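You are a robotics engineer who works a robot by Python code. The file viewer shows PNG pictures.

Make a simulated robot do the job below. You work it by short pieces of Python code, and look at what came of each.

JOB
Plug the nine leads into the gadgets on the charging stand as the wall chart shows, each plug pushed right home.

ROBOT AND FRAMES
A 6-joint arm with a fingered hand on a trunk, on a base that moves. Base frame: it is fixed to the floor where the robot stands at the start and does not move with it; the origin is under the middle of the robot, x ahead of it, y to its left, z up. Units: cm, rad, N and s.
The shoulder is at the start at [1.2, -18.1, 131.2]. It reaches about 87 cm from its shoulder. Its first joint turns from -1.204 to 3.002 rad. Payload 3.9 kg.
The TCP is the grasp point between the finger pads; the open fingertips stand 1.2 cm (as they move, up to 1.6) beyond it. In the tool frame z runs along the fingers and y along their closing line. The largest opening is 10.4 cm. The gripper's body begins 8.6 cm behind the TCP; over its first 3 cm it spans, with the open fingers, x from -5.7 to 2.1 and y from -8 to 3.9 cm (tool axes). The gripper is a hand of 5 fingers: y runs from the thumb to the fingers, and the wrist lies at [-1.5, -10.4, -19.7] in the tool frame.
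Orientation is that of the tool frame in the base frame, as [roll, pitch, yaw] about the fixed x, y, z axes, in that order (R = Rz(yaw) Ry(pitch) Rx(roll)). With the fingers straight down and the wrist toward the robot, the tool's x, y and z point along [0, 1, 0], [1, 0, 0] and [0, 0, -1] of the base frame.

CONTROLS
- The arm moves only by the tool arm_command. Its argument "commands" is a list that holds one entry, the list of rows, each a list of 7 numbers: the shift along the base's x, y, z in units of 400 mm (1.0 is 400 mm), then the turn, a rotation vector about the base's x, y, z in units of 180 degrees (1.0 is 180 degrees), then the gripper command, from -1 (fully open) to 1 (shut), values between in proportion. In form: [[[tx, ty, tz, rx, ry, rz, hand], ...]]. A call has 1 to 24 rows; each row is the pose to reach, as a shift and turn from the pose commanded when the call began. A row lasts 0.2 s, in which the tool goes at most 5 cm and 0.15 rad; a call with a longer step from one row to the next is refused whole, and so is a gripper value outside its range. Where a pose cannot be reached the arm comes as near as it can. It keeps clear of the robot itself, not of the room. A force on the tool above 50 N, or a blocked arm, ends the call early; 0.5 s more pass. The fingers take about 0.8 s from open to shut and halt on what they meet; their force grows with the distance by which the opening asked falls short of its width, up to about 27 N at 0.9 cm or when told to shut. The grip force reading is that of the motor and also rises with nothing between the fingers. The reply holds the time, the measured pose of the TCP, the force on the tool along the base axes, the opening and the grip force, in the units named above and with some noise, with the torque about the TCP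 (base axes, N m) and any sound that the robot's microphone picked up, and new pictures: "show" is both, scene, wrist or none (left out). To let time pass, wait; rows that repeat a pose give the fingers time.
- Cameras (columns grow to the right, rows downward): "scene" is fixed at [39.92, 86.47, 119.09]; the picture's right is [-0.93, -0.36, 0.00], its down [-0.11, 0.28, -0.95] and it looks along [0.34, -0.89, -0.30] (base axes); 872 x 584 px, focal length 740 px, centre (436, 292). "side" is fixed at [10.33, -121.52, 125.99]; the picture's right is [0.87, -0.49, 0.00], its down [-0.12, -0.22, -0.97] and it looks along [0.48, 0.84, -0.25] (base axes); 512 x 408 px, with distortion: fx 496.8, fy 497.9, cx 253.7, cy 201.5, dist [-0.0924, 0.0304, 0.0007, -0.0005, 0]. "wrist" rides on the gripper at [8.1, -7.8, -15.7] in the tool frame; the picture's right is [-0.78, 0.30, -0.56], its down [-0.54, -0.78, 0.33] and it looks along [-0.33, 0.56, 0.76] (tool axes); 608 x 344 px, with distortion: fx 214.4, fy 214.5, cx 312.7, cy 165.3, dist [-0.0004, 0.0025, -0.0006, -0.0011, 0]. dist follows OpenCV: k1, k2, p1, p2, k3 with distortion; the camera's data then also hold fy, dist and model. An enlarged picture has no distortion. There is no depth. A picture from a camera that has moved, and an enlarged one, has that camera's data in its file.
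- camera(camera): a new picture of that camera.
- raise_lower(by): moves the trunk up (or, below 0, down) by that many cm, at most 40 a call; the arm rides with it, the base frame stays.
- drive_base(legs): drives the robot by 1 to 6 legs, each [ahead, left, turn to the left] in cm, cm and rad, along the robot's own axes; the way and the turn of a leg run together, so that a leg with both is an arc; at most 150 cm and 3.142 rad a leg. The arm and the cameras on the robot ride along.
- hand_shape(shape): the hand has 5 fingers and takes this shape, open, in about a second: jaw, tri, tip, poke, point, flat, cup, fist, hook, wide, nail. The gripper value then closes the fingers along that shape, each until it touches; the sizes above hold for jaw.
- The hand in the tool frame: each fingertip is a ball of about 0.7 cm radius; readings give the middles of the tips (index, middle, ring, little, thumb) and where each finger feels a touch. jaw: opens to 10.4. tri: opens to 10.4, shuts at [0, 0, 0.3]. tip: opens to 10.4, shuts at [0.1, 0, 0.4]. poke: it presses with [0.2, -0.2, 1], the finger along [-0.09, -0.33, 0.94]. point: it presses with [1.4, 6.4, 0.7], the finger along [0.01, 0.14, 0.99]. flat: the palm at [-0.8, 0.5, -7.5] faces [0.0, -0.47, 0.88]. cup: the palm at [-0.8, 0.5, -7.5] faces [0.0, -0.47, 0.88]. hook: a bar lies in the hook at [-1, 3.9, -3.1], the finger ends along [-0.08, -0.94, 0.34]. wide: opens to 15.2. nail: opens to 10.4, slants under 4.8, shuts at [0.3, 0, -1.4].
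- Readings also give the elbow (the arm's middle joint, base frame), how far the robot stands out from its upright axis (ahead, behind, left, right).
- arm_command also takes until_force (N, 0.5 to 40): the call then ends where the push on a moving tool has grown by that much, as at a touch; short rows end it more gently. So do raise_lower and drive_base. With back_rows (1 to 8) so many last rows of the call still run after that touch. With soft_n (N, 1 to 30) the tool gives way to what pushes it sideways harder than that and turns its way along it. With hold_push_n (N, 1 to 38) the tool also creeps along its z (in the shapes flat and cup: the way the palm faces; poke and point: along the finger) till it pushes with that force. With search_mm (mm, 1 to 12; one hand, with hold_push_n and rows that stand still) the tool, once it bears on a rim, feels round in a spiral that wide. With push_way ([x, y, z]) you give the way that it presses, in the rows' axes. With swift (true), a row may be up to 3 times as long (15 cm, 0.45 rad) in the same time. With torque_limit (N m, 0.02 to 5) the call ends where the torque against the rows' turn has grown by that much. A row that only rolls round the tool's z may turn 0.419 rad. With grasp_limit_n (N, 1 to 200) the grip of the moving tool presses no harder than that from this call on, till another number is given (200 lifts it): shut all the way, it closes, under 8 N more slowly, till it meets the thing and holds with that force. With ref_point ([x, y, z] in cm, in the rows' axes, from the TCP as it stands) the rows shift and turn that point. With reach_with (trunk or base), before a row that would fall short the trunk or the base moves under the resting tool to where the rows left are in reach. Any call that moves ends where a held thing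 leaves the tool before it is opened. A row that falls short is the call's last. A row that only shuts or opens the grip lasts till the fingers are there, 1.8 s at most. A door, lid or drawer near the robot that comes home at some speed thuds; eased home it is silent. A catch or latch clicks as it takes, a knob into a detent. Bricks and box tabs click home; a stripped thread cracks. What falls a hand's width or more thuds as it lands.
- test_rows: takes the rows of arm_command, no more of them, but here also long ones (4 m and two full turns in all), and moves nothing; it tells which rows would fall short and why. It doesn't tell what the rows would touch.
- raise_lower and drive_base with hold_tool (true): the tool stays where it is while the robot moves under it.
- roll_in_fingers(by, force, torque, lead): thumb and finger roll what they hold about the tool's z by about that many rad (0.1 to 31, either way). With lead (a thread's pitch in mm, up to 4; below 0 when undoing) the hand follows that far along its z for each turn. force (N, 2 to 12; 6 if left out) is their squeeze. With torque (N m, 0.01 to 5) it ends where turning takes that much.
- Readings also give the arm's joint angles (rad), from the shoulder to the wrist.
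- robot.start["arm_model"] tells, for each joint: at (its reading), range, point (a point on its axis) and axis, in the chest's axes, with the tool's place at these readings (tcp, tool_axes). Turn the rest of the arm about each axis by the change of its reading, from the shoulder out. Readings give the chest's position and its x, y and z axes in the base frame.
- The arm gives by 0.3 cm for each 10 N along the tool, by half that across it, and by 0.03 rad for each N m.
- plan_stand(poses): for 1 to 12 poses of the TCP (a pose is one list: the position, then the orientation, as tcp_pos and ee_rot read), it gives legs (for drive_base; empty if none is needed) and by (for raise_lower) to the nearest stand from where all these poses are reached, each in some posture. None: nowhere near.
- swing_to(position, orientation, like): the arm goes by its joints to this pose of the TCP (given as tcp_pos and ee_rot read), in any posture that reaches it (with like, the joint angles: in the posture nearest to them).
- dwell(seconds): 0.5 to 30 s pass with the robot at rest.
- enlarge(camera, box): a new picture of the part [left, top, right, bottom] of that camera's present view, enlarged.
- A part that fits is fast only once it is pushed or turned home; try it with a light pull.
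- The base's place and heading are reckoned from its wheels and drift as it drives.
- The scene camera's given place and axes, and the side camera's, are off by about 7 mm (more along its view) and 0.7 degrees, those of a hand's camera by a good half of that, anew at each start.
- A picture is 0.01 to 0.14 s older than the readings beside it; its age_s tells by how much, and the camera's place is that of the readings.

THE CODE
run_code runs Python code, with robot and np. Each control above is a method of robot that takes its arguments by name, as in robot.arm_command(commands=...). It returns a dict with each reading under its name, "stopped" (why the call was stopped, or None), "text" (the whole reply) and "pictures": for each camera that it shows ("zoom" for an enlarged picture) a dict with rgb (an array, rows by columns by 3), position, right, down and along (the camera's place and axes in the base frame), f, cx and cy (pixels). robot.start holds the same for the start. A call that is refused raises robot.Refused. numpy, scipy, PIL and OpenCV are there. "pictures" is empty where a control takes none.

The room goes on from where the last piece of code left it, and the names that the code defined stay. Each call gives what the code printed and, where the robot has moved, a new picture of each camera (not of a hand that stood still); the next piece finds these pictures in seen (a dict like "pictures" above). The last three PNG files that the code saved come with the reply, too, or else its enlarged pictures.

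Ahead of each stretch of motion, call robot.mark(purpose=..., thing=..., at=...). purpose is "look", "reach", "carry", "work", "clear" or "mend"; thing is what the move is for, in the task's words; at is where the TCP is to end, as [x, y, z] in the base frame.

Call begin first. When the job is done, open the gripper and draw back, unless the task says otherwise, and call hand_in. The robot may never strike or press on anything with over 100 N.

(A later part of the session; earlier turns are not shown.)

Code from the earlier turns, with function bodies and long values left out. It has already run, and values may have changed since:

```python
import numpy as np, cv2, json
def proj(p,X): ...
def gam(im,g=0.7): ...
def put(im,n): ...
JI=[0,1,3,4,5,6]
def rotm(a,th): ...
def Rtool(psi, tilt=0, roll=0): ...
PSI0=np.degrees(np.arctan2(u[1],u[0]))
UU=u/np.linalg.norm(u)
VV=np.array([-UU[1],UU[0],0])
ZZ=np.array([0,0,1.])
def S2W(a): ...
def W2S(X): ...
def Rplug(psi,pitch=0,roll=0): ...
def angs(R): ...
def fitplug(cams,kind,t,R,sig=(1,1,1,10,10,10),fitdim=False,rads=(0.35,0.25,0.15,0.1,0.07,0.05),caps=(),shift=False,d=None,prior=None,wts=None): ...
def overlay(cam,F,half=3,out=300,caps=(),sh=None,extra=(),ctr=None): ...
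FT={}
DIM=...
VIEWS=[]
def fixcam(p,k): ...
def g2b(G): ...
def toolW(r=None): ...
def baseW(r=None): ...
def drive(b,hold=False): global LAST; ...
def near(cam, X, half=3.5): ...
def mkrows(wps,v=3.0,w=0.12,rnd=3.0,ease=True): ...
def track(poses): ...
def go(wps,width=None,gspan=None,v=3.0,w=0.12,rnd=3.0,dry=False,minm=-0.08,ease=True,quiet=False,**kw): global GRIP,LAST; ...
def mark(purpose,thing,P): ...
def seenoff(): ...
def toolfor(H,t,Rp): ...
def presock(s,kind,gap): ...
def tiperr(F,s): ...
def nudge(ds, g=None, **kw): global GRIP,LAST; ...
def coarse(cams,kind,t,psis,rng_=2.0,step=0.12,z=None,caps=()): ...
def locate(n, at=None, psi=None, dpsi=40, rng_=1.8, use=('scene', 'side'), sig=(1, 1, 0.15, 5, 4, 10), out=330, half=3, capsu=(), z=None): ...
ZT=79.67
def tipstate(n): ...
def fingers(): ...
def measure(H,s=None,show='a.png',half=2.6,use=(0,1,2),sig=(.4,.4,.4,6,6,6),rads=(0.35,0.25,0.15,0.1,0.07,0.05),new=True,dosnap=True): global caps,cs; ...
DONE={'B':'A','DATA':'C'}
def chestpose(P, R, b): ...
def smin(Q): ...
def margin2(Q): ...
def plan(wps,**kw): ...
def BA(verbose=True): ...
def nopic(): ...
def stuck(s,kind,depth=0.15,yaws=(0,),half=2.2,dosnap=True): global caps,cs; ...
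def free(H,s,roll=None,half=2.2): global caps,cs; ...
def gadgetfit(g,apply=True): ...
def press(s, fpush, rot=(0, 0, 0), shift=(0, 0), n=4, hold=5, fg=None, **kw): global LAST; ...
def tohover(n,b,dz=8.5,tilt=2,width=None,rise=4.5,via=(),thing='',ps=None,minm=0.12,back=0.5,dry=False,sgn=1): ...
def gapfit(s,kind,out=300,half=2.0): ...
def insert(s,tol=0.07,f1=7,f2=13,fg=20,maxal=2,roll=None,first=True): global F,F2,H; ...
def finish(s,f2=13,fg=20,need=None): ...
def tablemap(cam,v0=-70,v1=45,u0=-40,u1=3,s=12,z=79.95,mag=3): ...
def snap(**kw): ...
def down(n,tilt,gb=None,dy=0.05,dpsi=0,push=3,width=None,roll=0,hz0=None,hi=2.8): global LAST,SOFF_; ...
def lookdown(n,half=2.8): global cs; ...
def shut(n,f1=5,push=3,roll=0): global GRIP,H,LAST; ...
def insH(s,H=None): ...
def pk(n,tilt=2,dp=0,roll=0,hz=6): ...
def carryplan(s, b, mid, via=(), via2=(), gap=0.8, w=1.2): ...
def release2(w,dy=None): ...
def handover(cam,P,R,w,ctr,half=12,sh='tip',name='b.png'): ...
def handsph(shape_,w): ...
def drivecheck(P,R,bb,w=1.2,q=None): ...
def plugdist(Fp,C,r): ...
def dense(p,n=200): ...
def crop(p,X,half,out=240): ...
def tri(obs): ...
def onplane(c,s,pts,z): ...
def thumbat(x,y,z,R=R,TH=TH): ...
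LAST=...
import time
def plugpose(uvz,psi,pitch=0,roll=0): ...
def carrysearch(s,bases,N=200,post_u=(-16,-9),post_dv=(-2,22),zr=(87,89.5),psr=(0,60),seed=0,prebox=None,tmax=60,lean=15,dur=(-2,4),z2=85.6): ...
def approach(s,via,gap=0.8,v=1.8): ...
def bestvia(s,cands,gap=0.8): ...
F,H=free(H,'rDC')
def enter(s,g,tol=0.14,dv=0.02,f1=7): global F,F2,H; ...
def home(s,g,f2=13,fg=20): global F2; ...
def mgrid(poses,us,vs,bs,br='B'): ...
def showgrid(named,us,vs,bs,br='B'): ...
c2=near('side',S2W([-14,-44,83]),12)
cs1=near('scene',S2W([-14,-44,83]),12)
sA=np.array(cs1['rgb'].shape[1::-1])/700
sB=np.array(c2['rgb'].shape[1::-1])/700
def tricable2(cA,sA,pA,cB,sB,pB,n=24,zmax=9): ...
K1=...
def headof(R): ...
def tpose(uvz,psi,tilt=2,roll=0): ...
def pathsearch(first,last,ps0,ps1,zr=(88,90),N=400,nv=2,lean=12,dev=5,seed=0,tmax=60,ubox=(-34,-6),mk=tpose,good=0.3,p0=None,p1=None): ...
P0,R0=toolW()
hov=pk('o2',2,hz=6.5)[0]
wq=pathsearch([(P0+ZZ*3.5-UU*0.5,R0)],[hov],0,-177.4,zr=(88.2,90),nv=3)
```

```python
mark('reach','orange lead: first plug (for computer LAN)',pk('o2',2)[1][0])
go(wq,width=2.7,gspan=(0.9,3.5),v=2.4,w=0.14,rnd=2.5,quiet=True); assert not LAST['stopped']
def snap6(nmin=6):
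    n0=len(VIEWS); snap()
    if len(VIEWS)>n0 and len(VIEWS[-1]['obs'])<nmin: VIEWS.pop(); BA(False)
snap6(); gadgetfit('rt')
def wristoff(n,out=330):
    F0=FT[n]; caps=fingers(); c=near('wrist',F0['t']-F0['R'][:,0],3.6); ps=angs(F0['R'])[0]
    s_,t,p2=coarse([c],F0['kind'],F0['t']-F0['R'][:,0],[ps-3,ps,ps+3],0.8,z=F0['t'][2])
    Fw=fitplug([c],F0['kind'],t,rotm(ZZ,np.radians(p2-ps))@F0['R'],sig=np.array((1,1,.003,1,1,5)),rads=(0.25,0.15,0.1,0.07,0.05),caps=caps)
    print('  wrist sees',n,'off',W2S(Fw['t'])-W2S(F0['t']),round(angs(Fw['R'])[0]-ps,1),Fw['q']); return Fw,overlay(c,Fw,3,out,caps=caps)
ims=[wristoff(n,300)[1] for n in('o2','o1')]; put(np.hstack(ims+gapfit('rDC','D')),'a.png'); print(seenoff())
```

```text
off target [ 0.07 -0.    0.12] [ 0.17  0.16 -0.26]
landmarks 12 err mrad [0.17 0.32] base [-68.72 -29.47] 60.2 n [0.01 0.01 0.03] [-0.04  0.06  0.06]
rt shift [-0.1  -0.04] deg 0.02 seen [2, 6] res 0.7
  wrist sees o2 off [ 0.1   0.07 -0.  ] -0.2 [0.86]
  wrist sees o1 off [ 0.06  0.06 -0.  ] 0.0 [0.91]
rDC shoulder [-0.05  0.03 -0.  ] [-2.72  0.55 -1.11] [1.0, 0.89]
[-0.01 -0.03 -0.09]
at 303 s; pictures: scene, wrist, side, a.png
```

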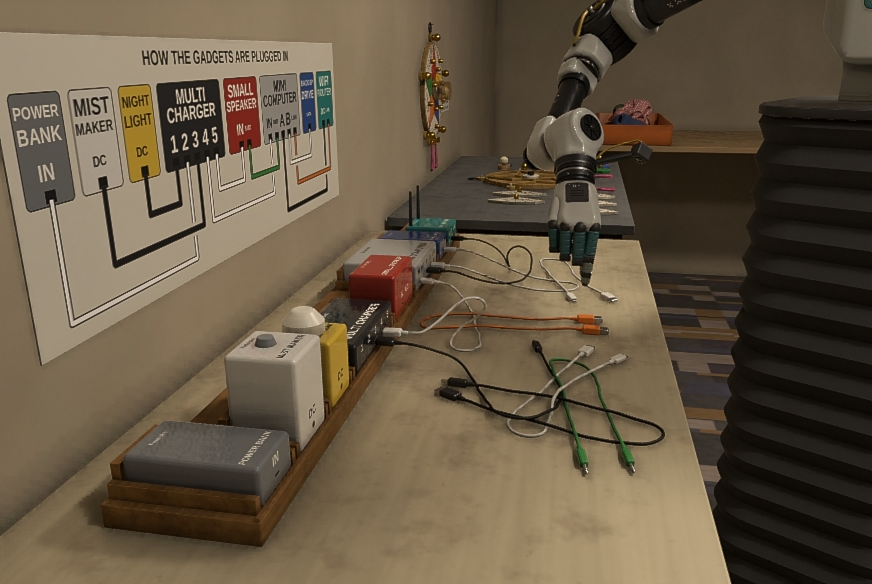

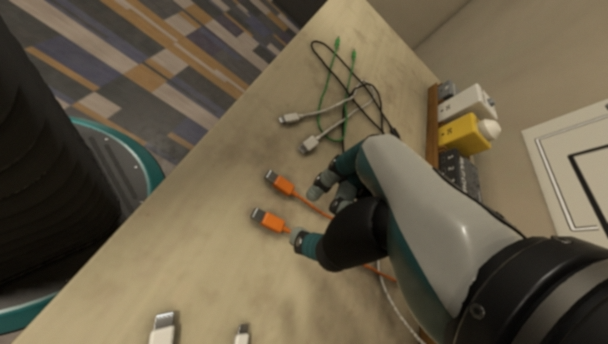

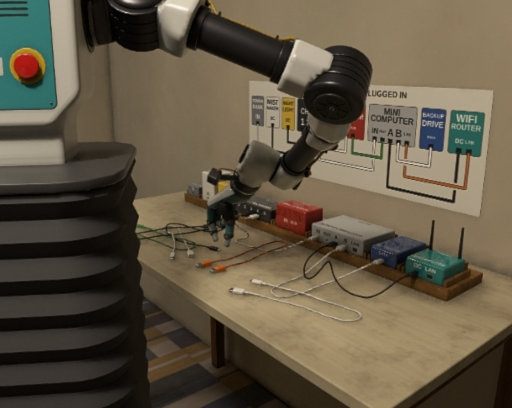

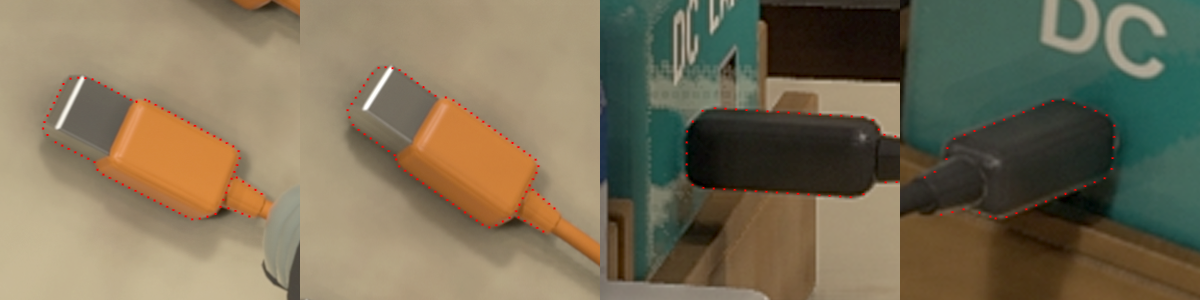

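```python
tz=down('o2',2,push=2.5,roll=-1,dy=0.0); L=tipstate('o2')
shut('o2',f1=8,push=2.5); print(LAST['finger_force']); lookdown('o2')
```

```text
rows 6 margin 0.34 at 0 arm clear 12.9 hand clear (2.77, -1, [0.1, 3.3, -2.1]) at 5 end q [-0.55  0.84  1.58 -1.6   0.57  2.08]
   off target [-0.19  0.12 -0.11] [-0.26  0.13  0.19]
   press [0.4, 0.1, 2.4] tips over table [0.62 0.57] touch [[0.27, 2.2, 1.21], None, None, None, [0.49, -2.5, 1.14]] width 2.8
   tips along, across, over table [-1.82 -1.99  7.32 -1.7   2.22  7.31]
   shut: width 0.83 tips [0.08 1.23 0.54] [ 0.02 -1.52  0.27] over table [0.6  0.82] touch [[0.22, 1.06, 0.92], None, None, None, [-0.05, -0.95, 0.26]] in hand [ 1.5  -0.11  0.58]
3.5
landmarks 16 err mrad [0.16 0.37] base [-68.73 -29.45] 60.2 n [-0.05 -0.03  0.06] [0.05 0.01 0.02]
   tips along, across, over table [-1.53 -1.51  0.65 -1.61  1.25  0.87]
at 307 s; pictures: scene, wrist, side, a.png
```

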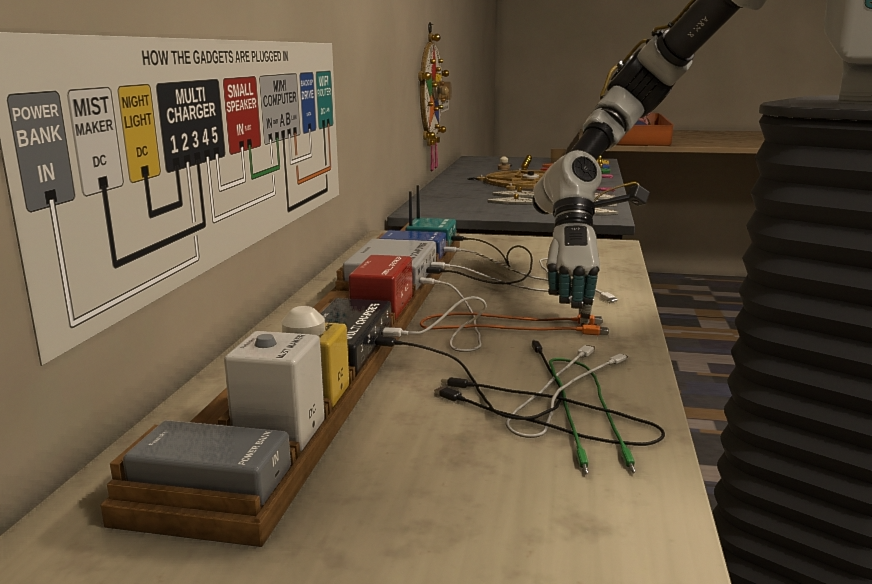

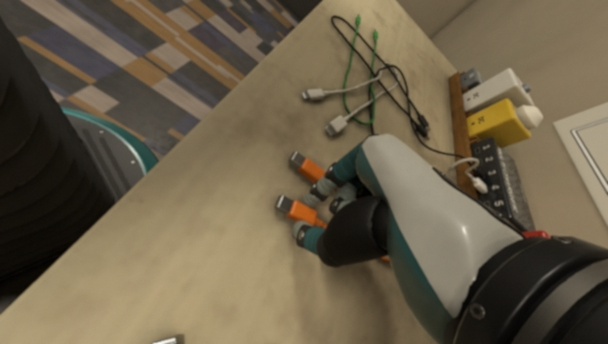

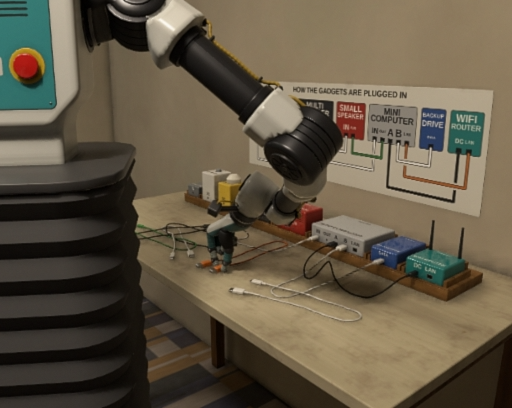

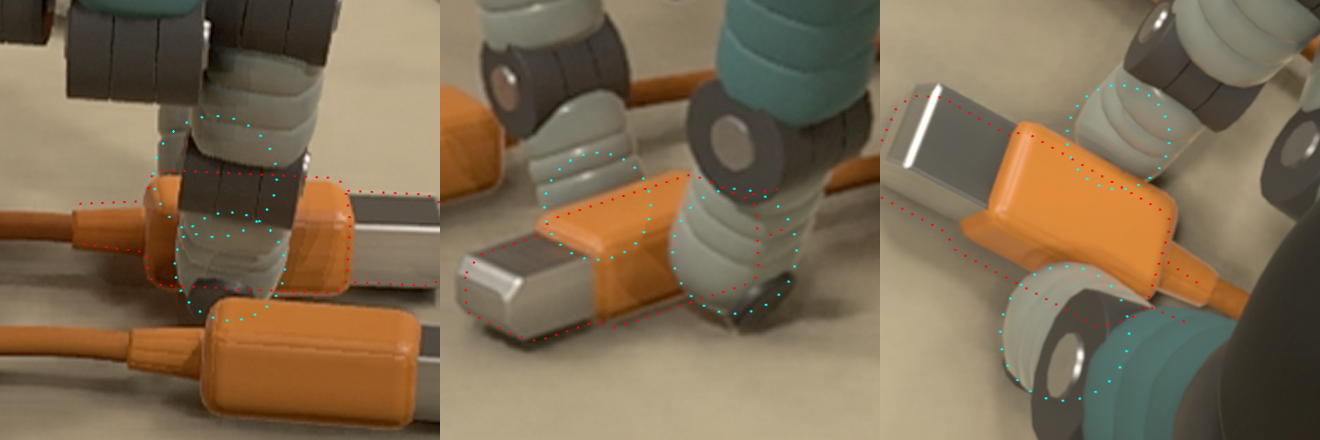

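```python
nudge([ZZ*0.1,ZZ*0.15,ZZ*0.15],grasp_limit_n=11); print(LAST['fingertips'][0],LAST['fingertips'][4]); nopic()
```

```text
tcp [-27.02 -22.49  80.8 ] force u,v,z [0.32 0.87 0.7 ] width 1.08 grip 11.1 None ['touch: [[0.09, 0.55, 0.39], -, -, -, [0.18, -0.85, 0.32]]']
[0.17, 1.05, 0.41] [0.06, -1.42, 0.36]
at 308 s; pictures: scene, wrist, side, z.png
```

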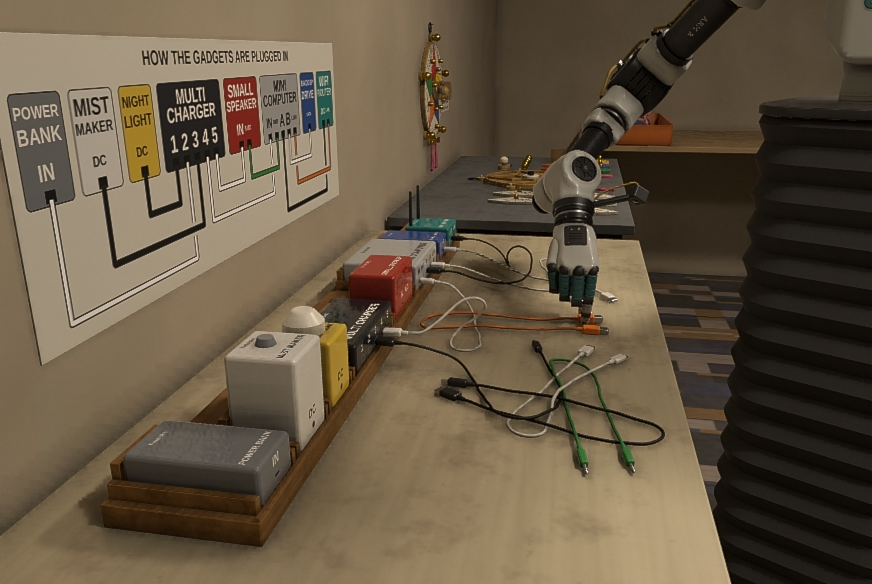

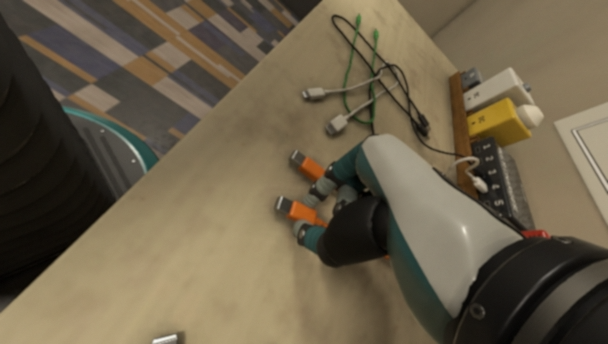

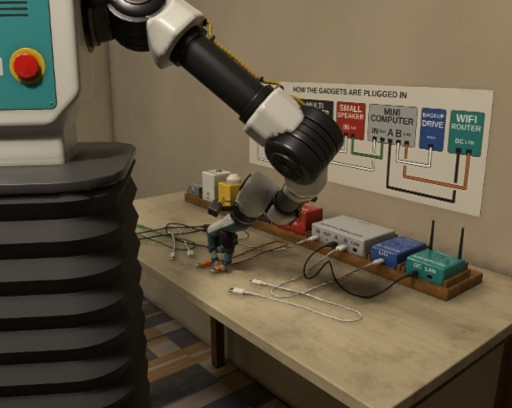

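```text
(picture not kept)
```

```python
mark('carry','orange lead: plug to computer LAN',toolfor(H,presock('LAN','L',0.8),Rplug(PSI0))[0])
nudge([ZZ*z for z in(0.4,1.0,1.9,2.8,3.5,3.9)])
F,H=measure(H); print(LAST['fingertips'][0],LAST['fingertips'][4])
p0=W2S(F['t'])
wq=pathsearch([],[plugpose((-6,-40.4,85.3),-5)]+insH('LAN')[:2],-177,-5,zr=(86.3,88.5),nv=3,mk=plugpose,p0=p0,p1=(-6,-40.4,85.3),good=0.25,dev=4)
ms,qs=track(mkrows(wq,3.5,0.2,2.5,False)); print(ms.round(2)); print(qs[-1][JI],smin(qs[-1:]))
```

```text
tcp [-27.18 -22.54  84.74] force u,v,z [-0.3   0.04  0.3 ] width 1.09 grip 11.3 None ['touch: [[0.14, 0.69, 0.42], -, -, -, [0.09, -0.89, 0.23]]']
landmarks 14 err mrad [0.14 0.58] base [-68.71 -29.42] 60.1 n [0.03 0.01 0.08] [-0.03 -0.01  0.02]
plug [-28.86 -22.85  84.3 ] yaw,pitch,roll [-175.21    0.79   -0.21] q [0.88, 0.91, 0.9] | in hand [ 1.64 -0.13  0.57] moved [ 0.14 -0.02 -0.01] [-1.2  -0.91  2.  ]
[0.17, 1.05, 0.41] [0.16, -1.39, 0.23]
margin 0.1 [([-23.5, -27.4, 87.1], -132.0, 1.0, -0.0), ([-17.4, -31.6, 87.1], -92.0, 2.0, 1.0), ([-11.0, -36.0, 86.4], -51.0, 0.0, 10.0)]
[0.53 0.59 0.67 0.78 0.57 0.39 0.24 0.17 0.15 0.16 0.2  0.16 0.15 0.16 0.19 0.23 0.1 ]
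[ 0.17  0.93  0.9  -2.76  1.67 -0.98] [0.24]
at 310 s; pictures: scene, wrist, side, a.png
```

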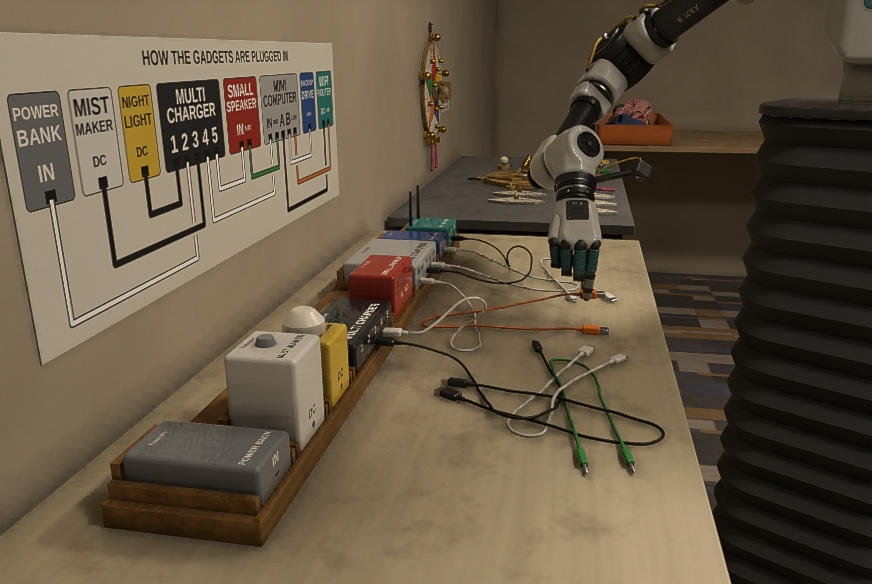

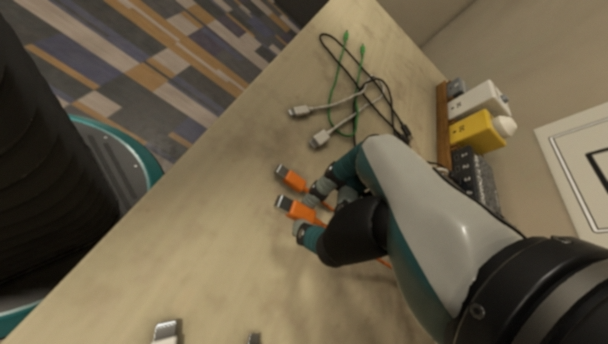

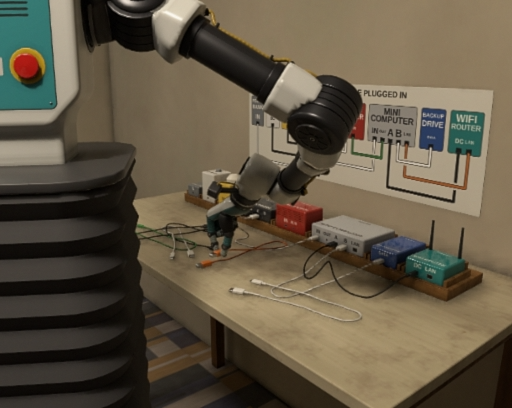

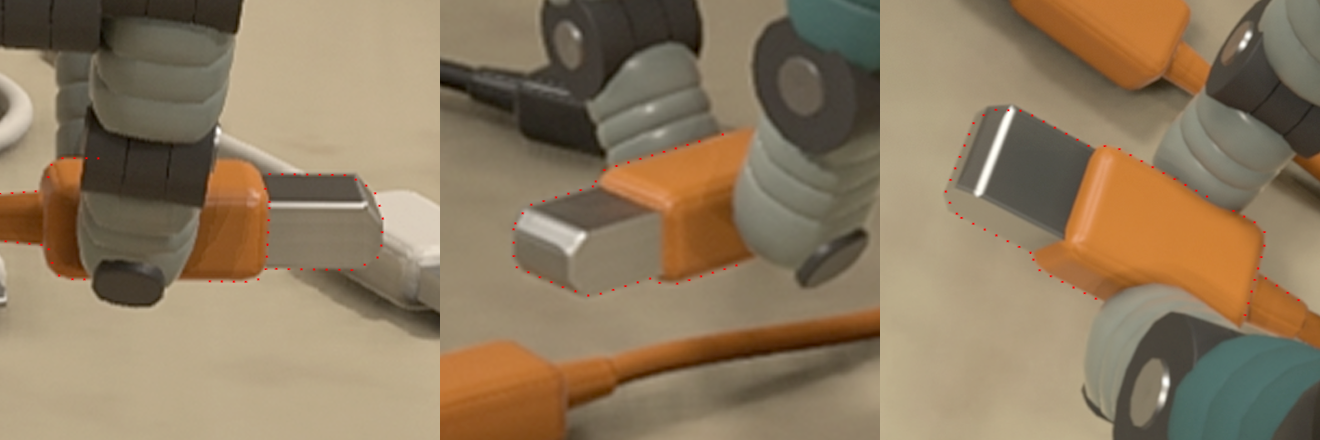

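```python
bb=g2b((-65,-41,77))[0]
def afterdrive(P,R,bb):
    c=baseW(); D=rotm(ZZ,bb[2]-c[2]); return np.r_[bb[:2],0]+D@(P-np.r_[c[:2],0]),D@R
Pa,Ra=afterdrive(*toolW(),bb); p0=W2S(Pa+Ra@H['t']); ps0=angs(Ra@H['R'])[0]-PSI0; print(p0,ps0)
mkc=lambda *a: chestpose(*plugpose(*a),bb)
last=[chestpose(*x,bb) for x in [plugpose((-6,-40.4,85.3),-5)]+insH('LAN')[:2]]
wq=pathsearch([],last,(ps0+200)%360-200,-5,zr=(86.3,88.5),nv=3,mk=mkc,p0=p0,p1=(-6,-40.4,85.3),good=0.25,dev=4)
ms,qs=track(mkrows(wq,3.5,0.2,2.5,False)); print(ms.round(2)); nopic()
```

```text
[-28.76 -23.01  84.23] -158.47771899146713
margin 0.29 [([-23.2, -29.2, 87.8], -120.0, 1.0, -0.0), ([-17.1, -31.8, 86.6], -82.0, 2.0, 1.0), ([-11.6, -36.6, 86.8], -45.0, -1.0, 5.0)]
[0.47 0.44 0.33 0.41 0.61 0.55 0.39 0.35 0.34 0.36 0.34 0.3  0.29 0.31 0.32 0.33]
at 310 s; pictures: z.png
```

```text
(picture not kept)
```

```python
drive(bb); snap6(); F,H=measure(H,dosnap=False); gadgetfit('pc')
approach('LAN',[((-23.2,-29.0,87.3),-120,1,0),((-17.1,-32,86.8),-82,2,1),((-11.6,-36.6,86.8),-45,-1,5),((-6,-40.4,85.0),-5)],v=2.0)
F,H=free(H,'LAN')
```

```text
{'clock': 311.2, 'stopped': None, 'tcp_pos': [56.49, -22.94, 85.22], 'ft_force': [0.4, 0.2, -0.1], 'moment': [0.02, 0.0, 0.02], 'gripper_width': 1.09, 'finger_force': 11.3, 'joint angles': [-0.632, 1.005, 0.0, 1.712, -1.587, 0.503, 2.243]} tips [0.17, 1.05, 0.41] [0.16, -1.39, 0.23]
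    ['touch: [[0.25, 0.59, 0.44], -, -, -, [0.12, -0.9, 0.27]]']
base [-64.98 -41.62] 76.2
landmarks 5 err mrad [0.05 0.13] base [-64.83 -41.69] 76.3 n [-0.  0.  0.] [-0.01 -0.02  0.  ]
plug [-28.68 -23.32  84.27] yaw,pitch,roll [-158.45    1.49   -0.81] q [0.76, 0.74, 0.75] | in hand [ 1.77 -0.16  0.44] moved [ 0.13 -0.04 -0.13] [-0.57 -0.76  0.05]
pc shift [0.1  0.02] deg -0.03 seen [9, 12] res 5.2
   rows 27 margin 0.28 at 21 arm clear 12.3 hand clear (0.79, 14, [0.0, -1.3, 0.3]) at 26 end q [-0.26  1.09  1.14 -2.27  1.68 -0.55]
   off target [ 0.2  -0.   -0.15] [-0.14 -0.04 -0.  ]
landmarks 8 err mrad [0.09 0.26] base [-65.15 -41.73] 76.4 n [-0.    0.    0.01] [-0.  0. -0.]
TIP u,v,z [-1.12  0.09 -0.1 ] yaw,pitch,roll [-1.55 -0.51  1.98] q [0.73, 0.9, 0.89] | in hand [ 1.58 -0.01  0.6 ] [ 0.31 -1.19  2.12]
at 318 s; pictures: scene, wrist, side, a.png
```

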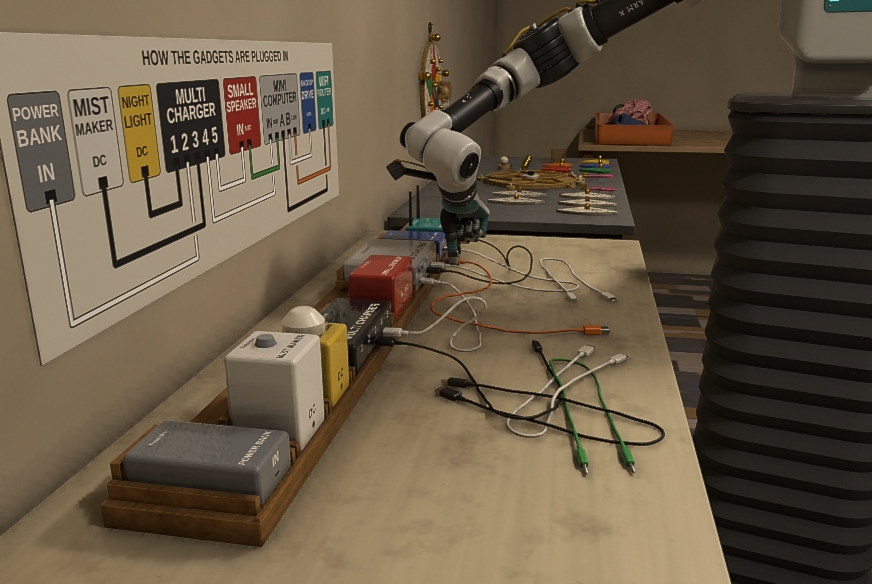

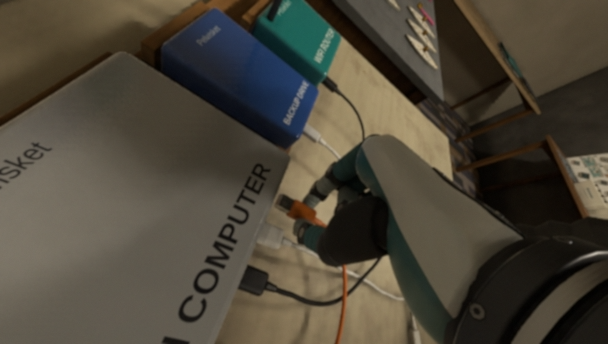

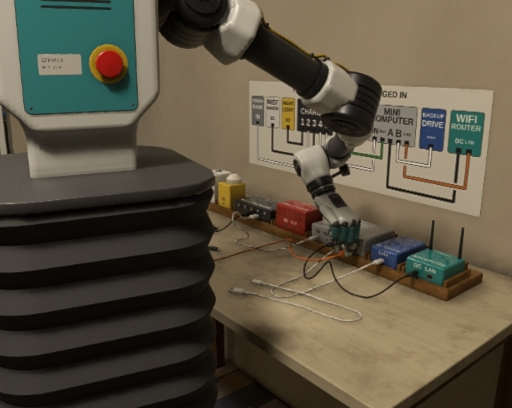

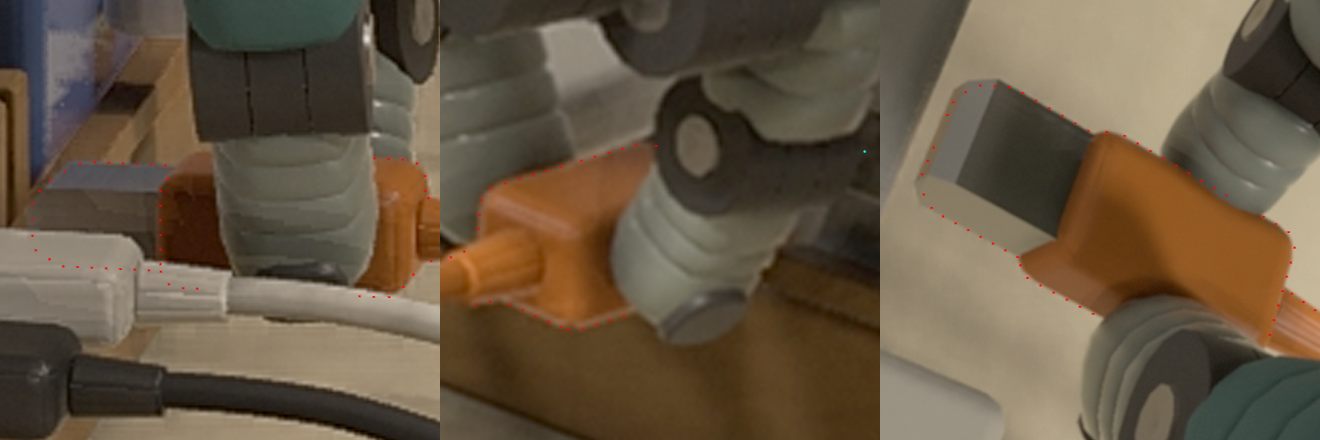

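```python
mark('work','push the orange plug into computer LAN',toolW()[0]+UU*2.4)
r=enter('LAN','pc')
```

```text
off target [-0.04 -0.14  0.06] [ 0.01  0.13 -0.01]
landmarks 8 err mrad [0.19 0.4 ] base [-65.02 -41.71] 76.4 n [-0.02 -0.09 -0.08] [ 0.   -0.04  0.04]
TIP u,v,z [-0.18 -0.08  0.19] yaw,pitch,roll [0.11 1.06 2.53] q [0.71, 0.83, 0.92] | in hand [ 1.61 -0.04  0.52] [0.55 0.08 4.62]
not lined up
at 320 s; pictures: scene, wrist, side, a.png
```

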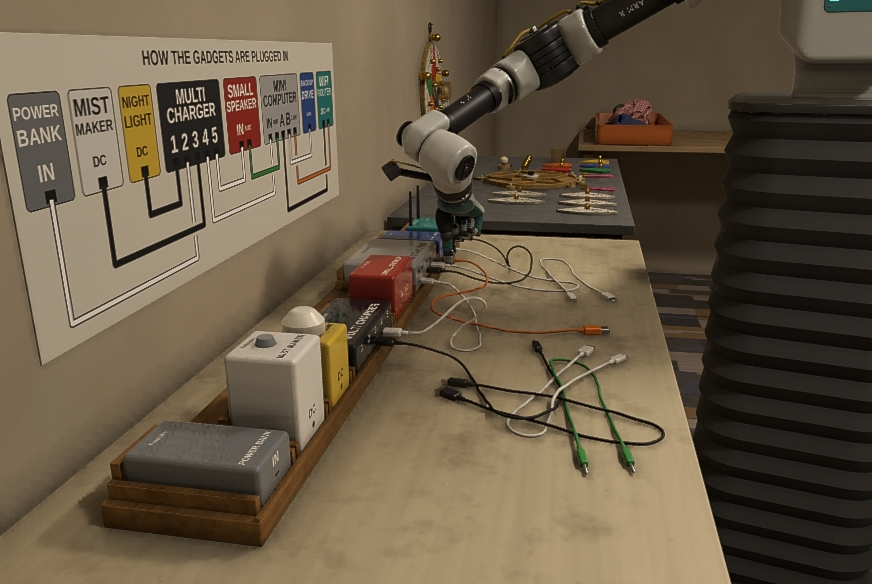

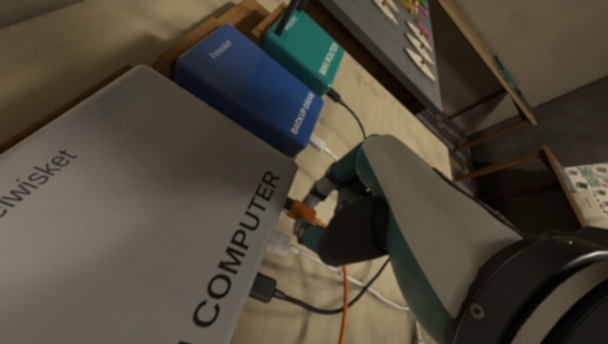

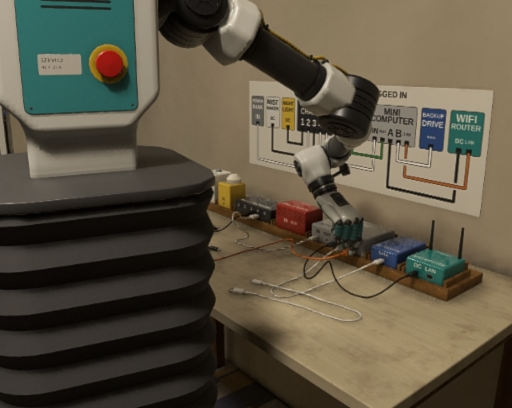

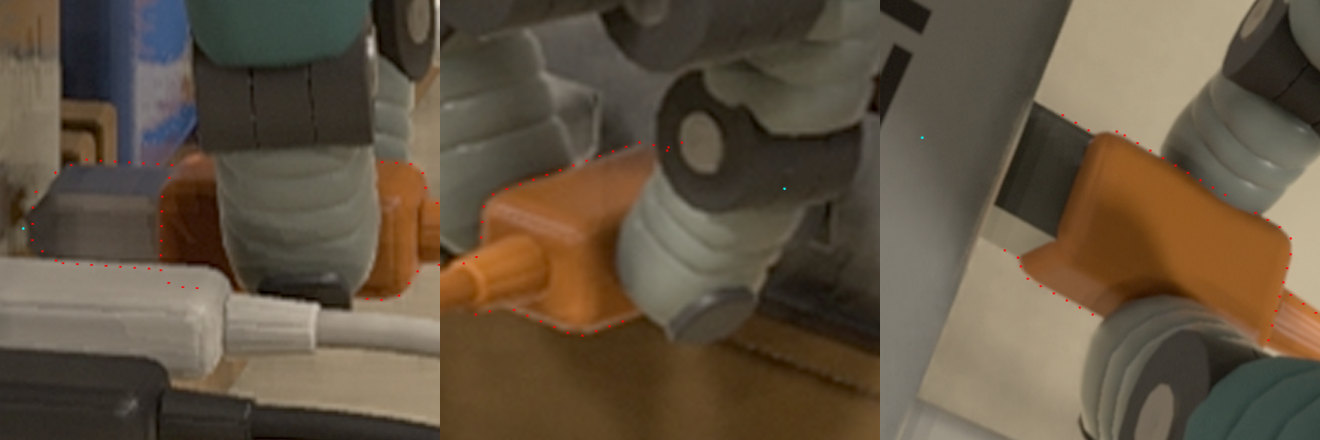

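```python
def shove(F,s,fmax=10,over=0.6,dv=0,dz=0,step=0.14,**kw):
    e=tiperr(F,s); nl=DIM[F['kind']][3]; c=-VV*(e[1]-dv)-ZZ*(e[2]-dz); tot=-e[0]+nl; P0_=toolW()[0]
    nudge([c]+([c+UU*0.03] if np.linalg.norm(c)>0.1 else [])+[c+UU*x for x in np.arange(step,tot+over+0.01,step)],until_force=fmax,**kw)
    print('tool from home u,v,z',W2S(toolW()[0])-W2S(P0_+c+UU*tot)); return 'snap' in LAST['text']
r=shove(F,'LAN',fmax=7,over=0.2,dv=0.02,dz=0.02); print(r)
gadgetfit('pc'); F2=stuck('LAN','L',yaws=(-4,0,4),depth=0.8)
```

```text
tcp [ -1.93 -40.22  84.11] force u,v,z [-3.8  -0.52 -0.6 ] width 0.94 grip 11.0 stopped in row 14: the force on the tool changed by as much as was asked; the commanded pose now lies on the row's line, as far along as the tool got ['touch: [[0.13, 0.62, 0.35], -, -, -, [-0.02, -0.74, 0.24]]']
tool from home u,v,z [-0.34 -0.01  0.01]
False
pc shift [0.11 0.02] deg -0.02 seen [5, 4] res 2.9
landmarks 9 err mrad [0.2  2.75] base [-65.03 -41.68] 76.4 n [-0.02 -0.    0.04] [-0.11 -0.   -0.01]
shoulder [-0.56  0.02 -0.03] yaw,pitch,roll [2.86 2.28 1.01] [0.79, 0.88, 0.97] tip [0.76 0.09 0.02] in hand [ 1.5  -0.09  0.51] tips [0.11, 1.16, 0.39] [-0.01, -1.29, 0.32]
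at 323 s; pictures: scene, wrist, side, a.png
```

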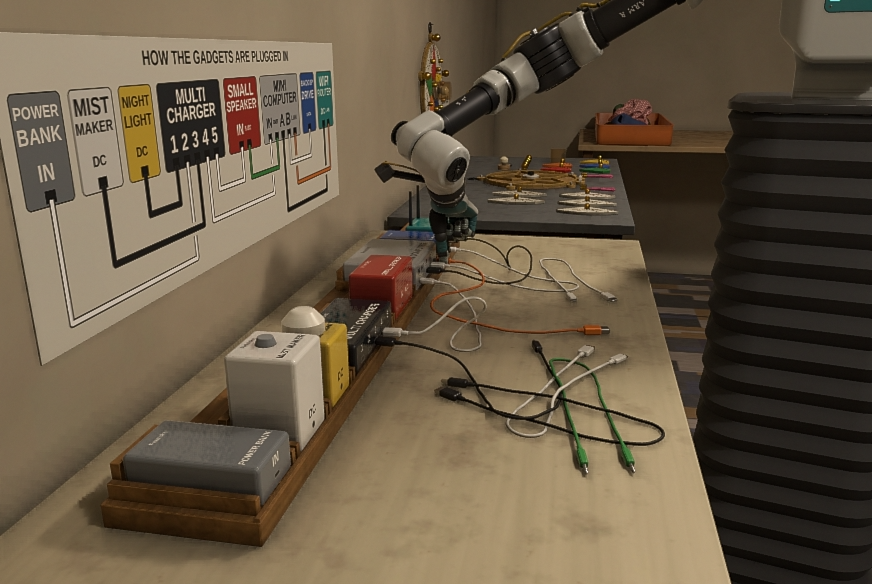

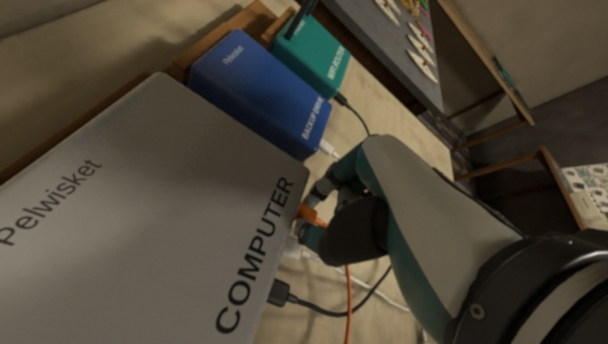

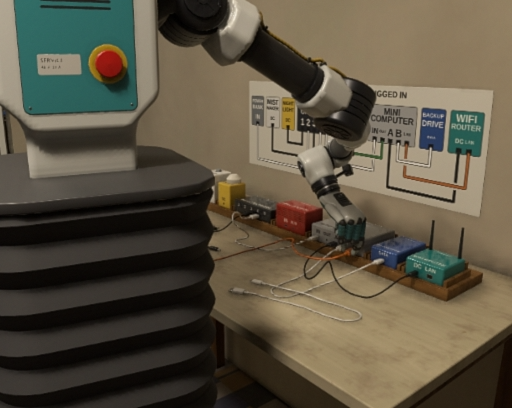

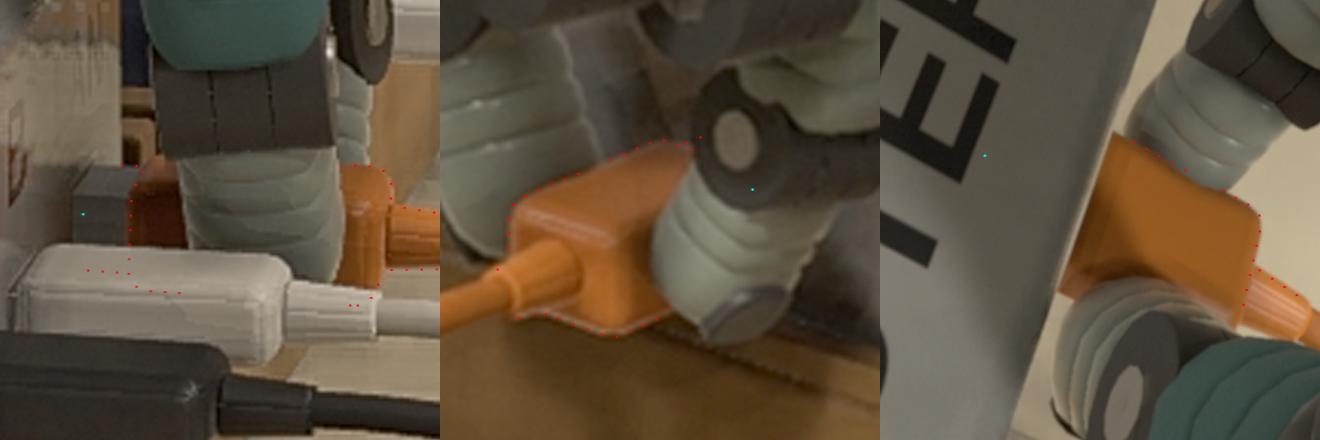

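```python
r=home('LAN','pc',13,14)
```

```text
tcp [ -1.48 -40.14  84.22] force u,v,z [-8.12  0.35  1.6 ] width 0.95 grip 13.7 None ['touch: [[0.0, 0.59, 0.41], -, -, -, [-0.02, -0.82, 0.28]]', 'heard: snap']
snap True
pull: came back 0.23 force u 2.7 None ['mean force: [0.82, 0.58, 0.04]']
pc shift [0.08 0.03] deg -0.15 seen [5, 4] res 3.7
landmarks 8 err mrad [0.14 0.37] base [-65.01 -41.66] 76.4 n [-0.06 -0.04 -0.04] [-0.08 -0.03 -0.02]
shoulder [-0.09  0.16 -0.02] yaw,pitch,roll [-1.82 -0.3   1.17] [0.81, 0.85, 0.94] tip [ 1.22  0.12 -0.02] in hand [ 1.67 -0.06  0.54] tips [0.11, 1.16, 0.39] [0.25, -1.35, 0.2]
at 327 s; pictures: scene, wrist, side, a.png
```

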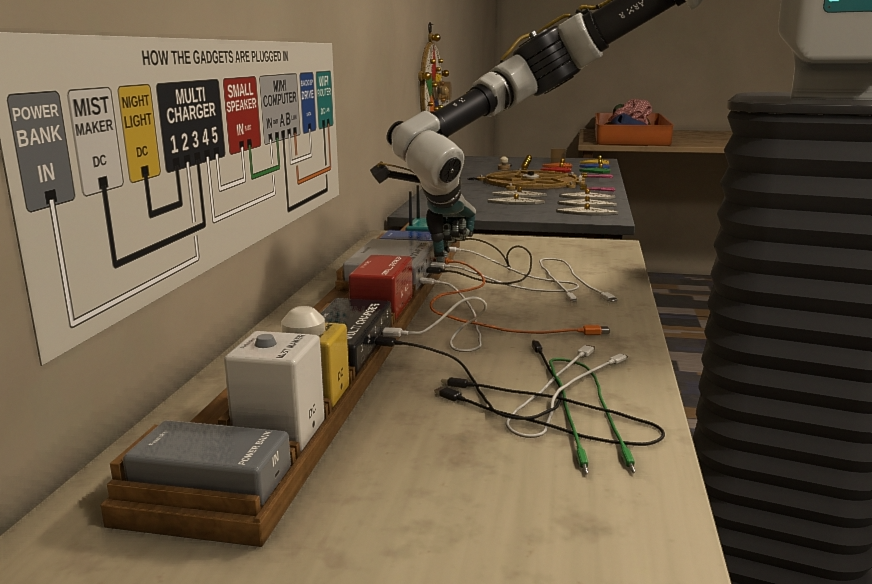

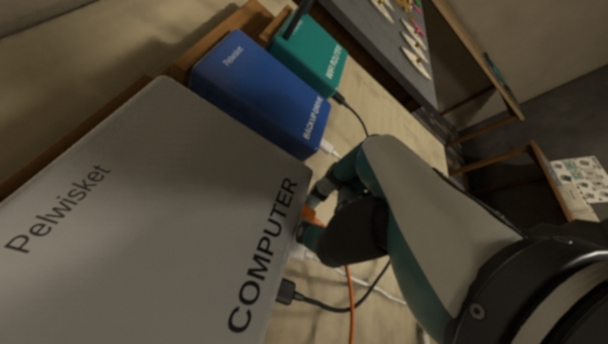

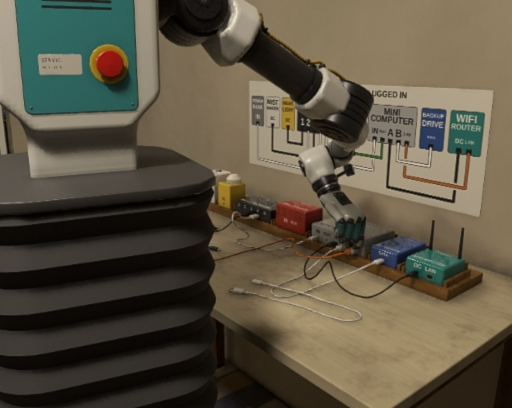

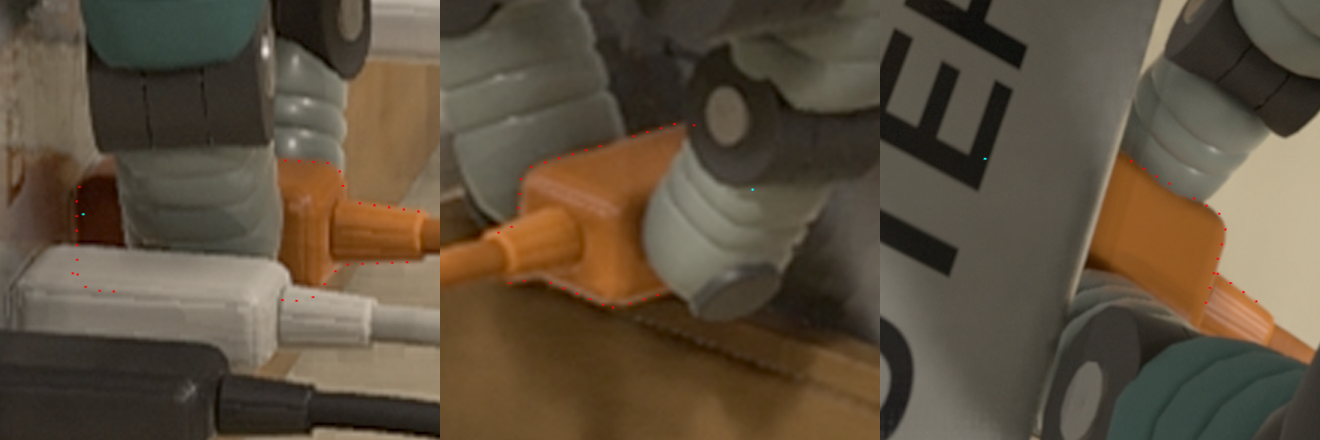

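```python
mark('clear','let go of the plug in computer LAN',toolW()[0]+ZZ*4); release2(1.8); DONE['LAN']='L'
ims=locate('o1',dpsi=15,rng_=1.5); put(np.hstack(ims),'a.png')
bb=g2b((-68,-37.5,60))[0]; P0,R0=toolW(); hov=chestpose(*pk('o1',2,hz=6.5)[0],bb); print(W2S(hov[0]),headof(hov[1]))
wq=pathsearch([(P0+ZZ*3.5-UU*0.5,R0)],[hov],0,(headof(hov[1])+270)%360-270,zr=(87.5,90),nv=3); plan(wq,w=2.6); drivecheck(*hov,bb)
```

```text
tcp [ -1.81 -40.17  84.23] force u,v,z [ 1.29 -2.49  0.8 ] width 1.67 grip 0.0 None ['touch: [-, -, -, -, [0.25, -2.41, 0.07]]']
tips [0.01, 1.36, 0.43] [0.25, -1.6, 0.21]
o1 [-29.64 -18.19  80.26] [-169.56   -0.27   -1.5 ] [0.95, 0.0] 10.6
[-32.08 -11.55  87.32] -153.21083826458954
margin 0.23 [([-10.0, -34.6, 90.0], -25.0, 1.0, 12.0), ([-18.1, -25.7, 87.8], -77.0, -6.0, 3.0), ([-24.1, -18.7, 89.1], -115.0, -0.0, 0.0)]
   rows 28 margin 0.23 at 1 arm clear 11.6 hand clear (-0.22, 14, [0.0, -2.1, 0.3]) at 0 end q [-0.15  0.68  1.67 -2.01  1.02  2.36]
   drive clear (8.97, -1, [-32.1, -11.5, 87.3]) | mid [-29.6, -14.5, 87.3] end [-27.9, -17.9, 87.3]
at 329 s; pictures: scene, wrist, side, a.png
```

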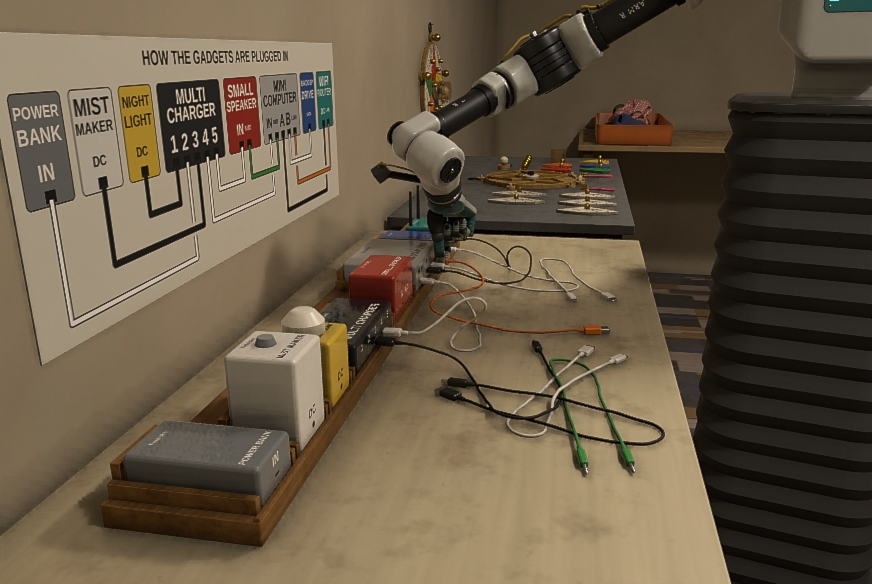

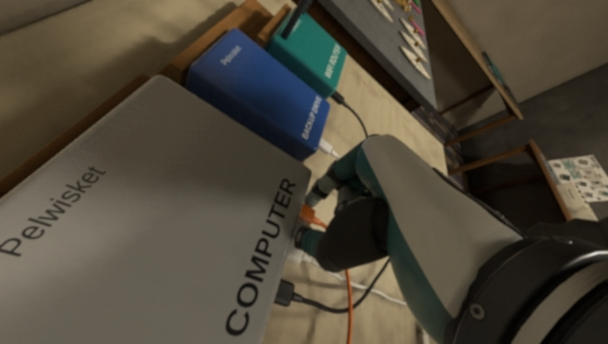

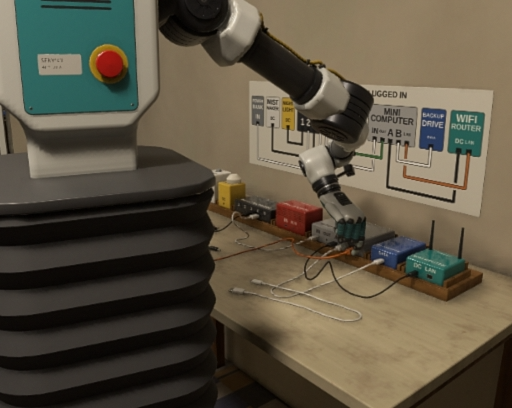

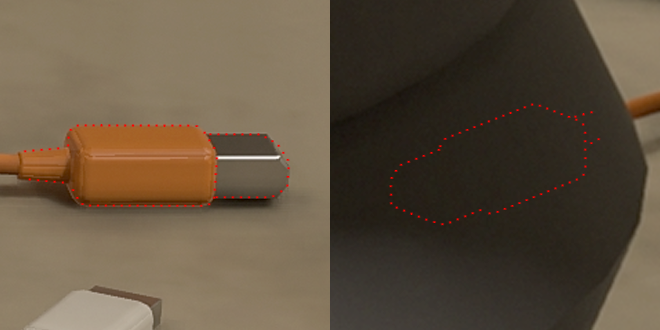

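```python
mark('reach','orange lead: second plug (for router LAN)',pk('o1',2)[1][0])
nudge([-VV*0.15,-VV*0.2+ZZ*0.1,-VV*0.2+ZZ*0.6-UU*0.1,-VV*0.15+ZZ*1.4-UU*0.2])
go(wq,width=2.7,gspan=(0.9,3.5),v=2.4,w=0.14,rnd=2.5,quiet=True); assert not LAST['stopped']
drive(bb); snap6(); gadgetfit('pc')
ims=locate('o1',dpsi=15,rng_=1.0,out=300); put(np.vstack([np.hstack(ims+[wristoff('o1',300)[1],np.zeros((300,300,3),np.uint8)]),np.hstack(gapfit('LAN','L')+gapfit('B','A'))]),'a.png'); print(seenoff())
```

```text
tcp [ -1.94 -40.21  85.53] force u,v,z [0.71 0.01 0.6 ] width 1.64 grip 0.1 None []
   off target [0.03 0.11 0.07] [ 0.15 -0.12 -0.31]
{'clock': 337.9, 'stopped': None, 'tcp_pos': [54.89, -18.4, 87.72], 'ft_force': [0.2, 0.6, -0.3], 'moment': [-0.03, 0.01, 0.02], 'gripper_width': 2.78, 'finger_force': 0.0, 'joint angles': [-0.166, 0.686, 0.0, 1.688, -2.014, 1.011, 2.382]} tips [-0.03, 2.01, 0.38] [0.06, -2.14, 0.34]
base [-68.18 -36.61] 60.8
landmarks 6 err mrad [0.05 0.17] base [-68.22 -36.48] 60.4 n [-0.  0.  0.] [-0.   -0.01  0.  ]
pc shift [0.08 0.04] deg -0.16 seen [8, 11] res 1.9
o1 [-29.64 -18.2   80.25] [-170.26   -0.23   -0.78] [0.93, 0.92] 18.5
  wrist sees o1 off [ 0.1   0.12 -0.  ] 0.3 [0.91]
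LAN shoulder [ 0.03  0.   -0.04] [-2.88 -1.01 -1.96] [0.66, 0.78]
B shoulder [-0.11  0.04  0.02] [-4.16  1.16  1.35] [0.7, 0.95]
[ 0.03 -0.07  0.06]
at 338 s; pictures: scene, wrist, side, a.png
```

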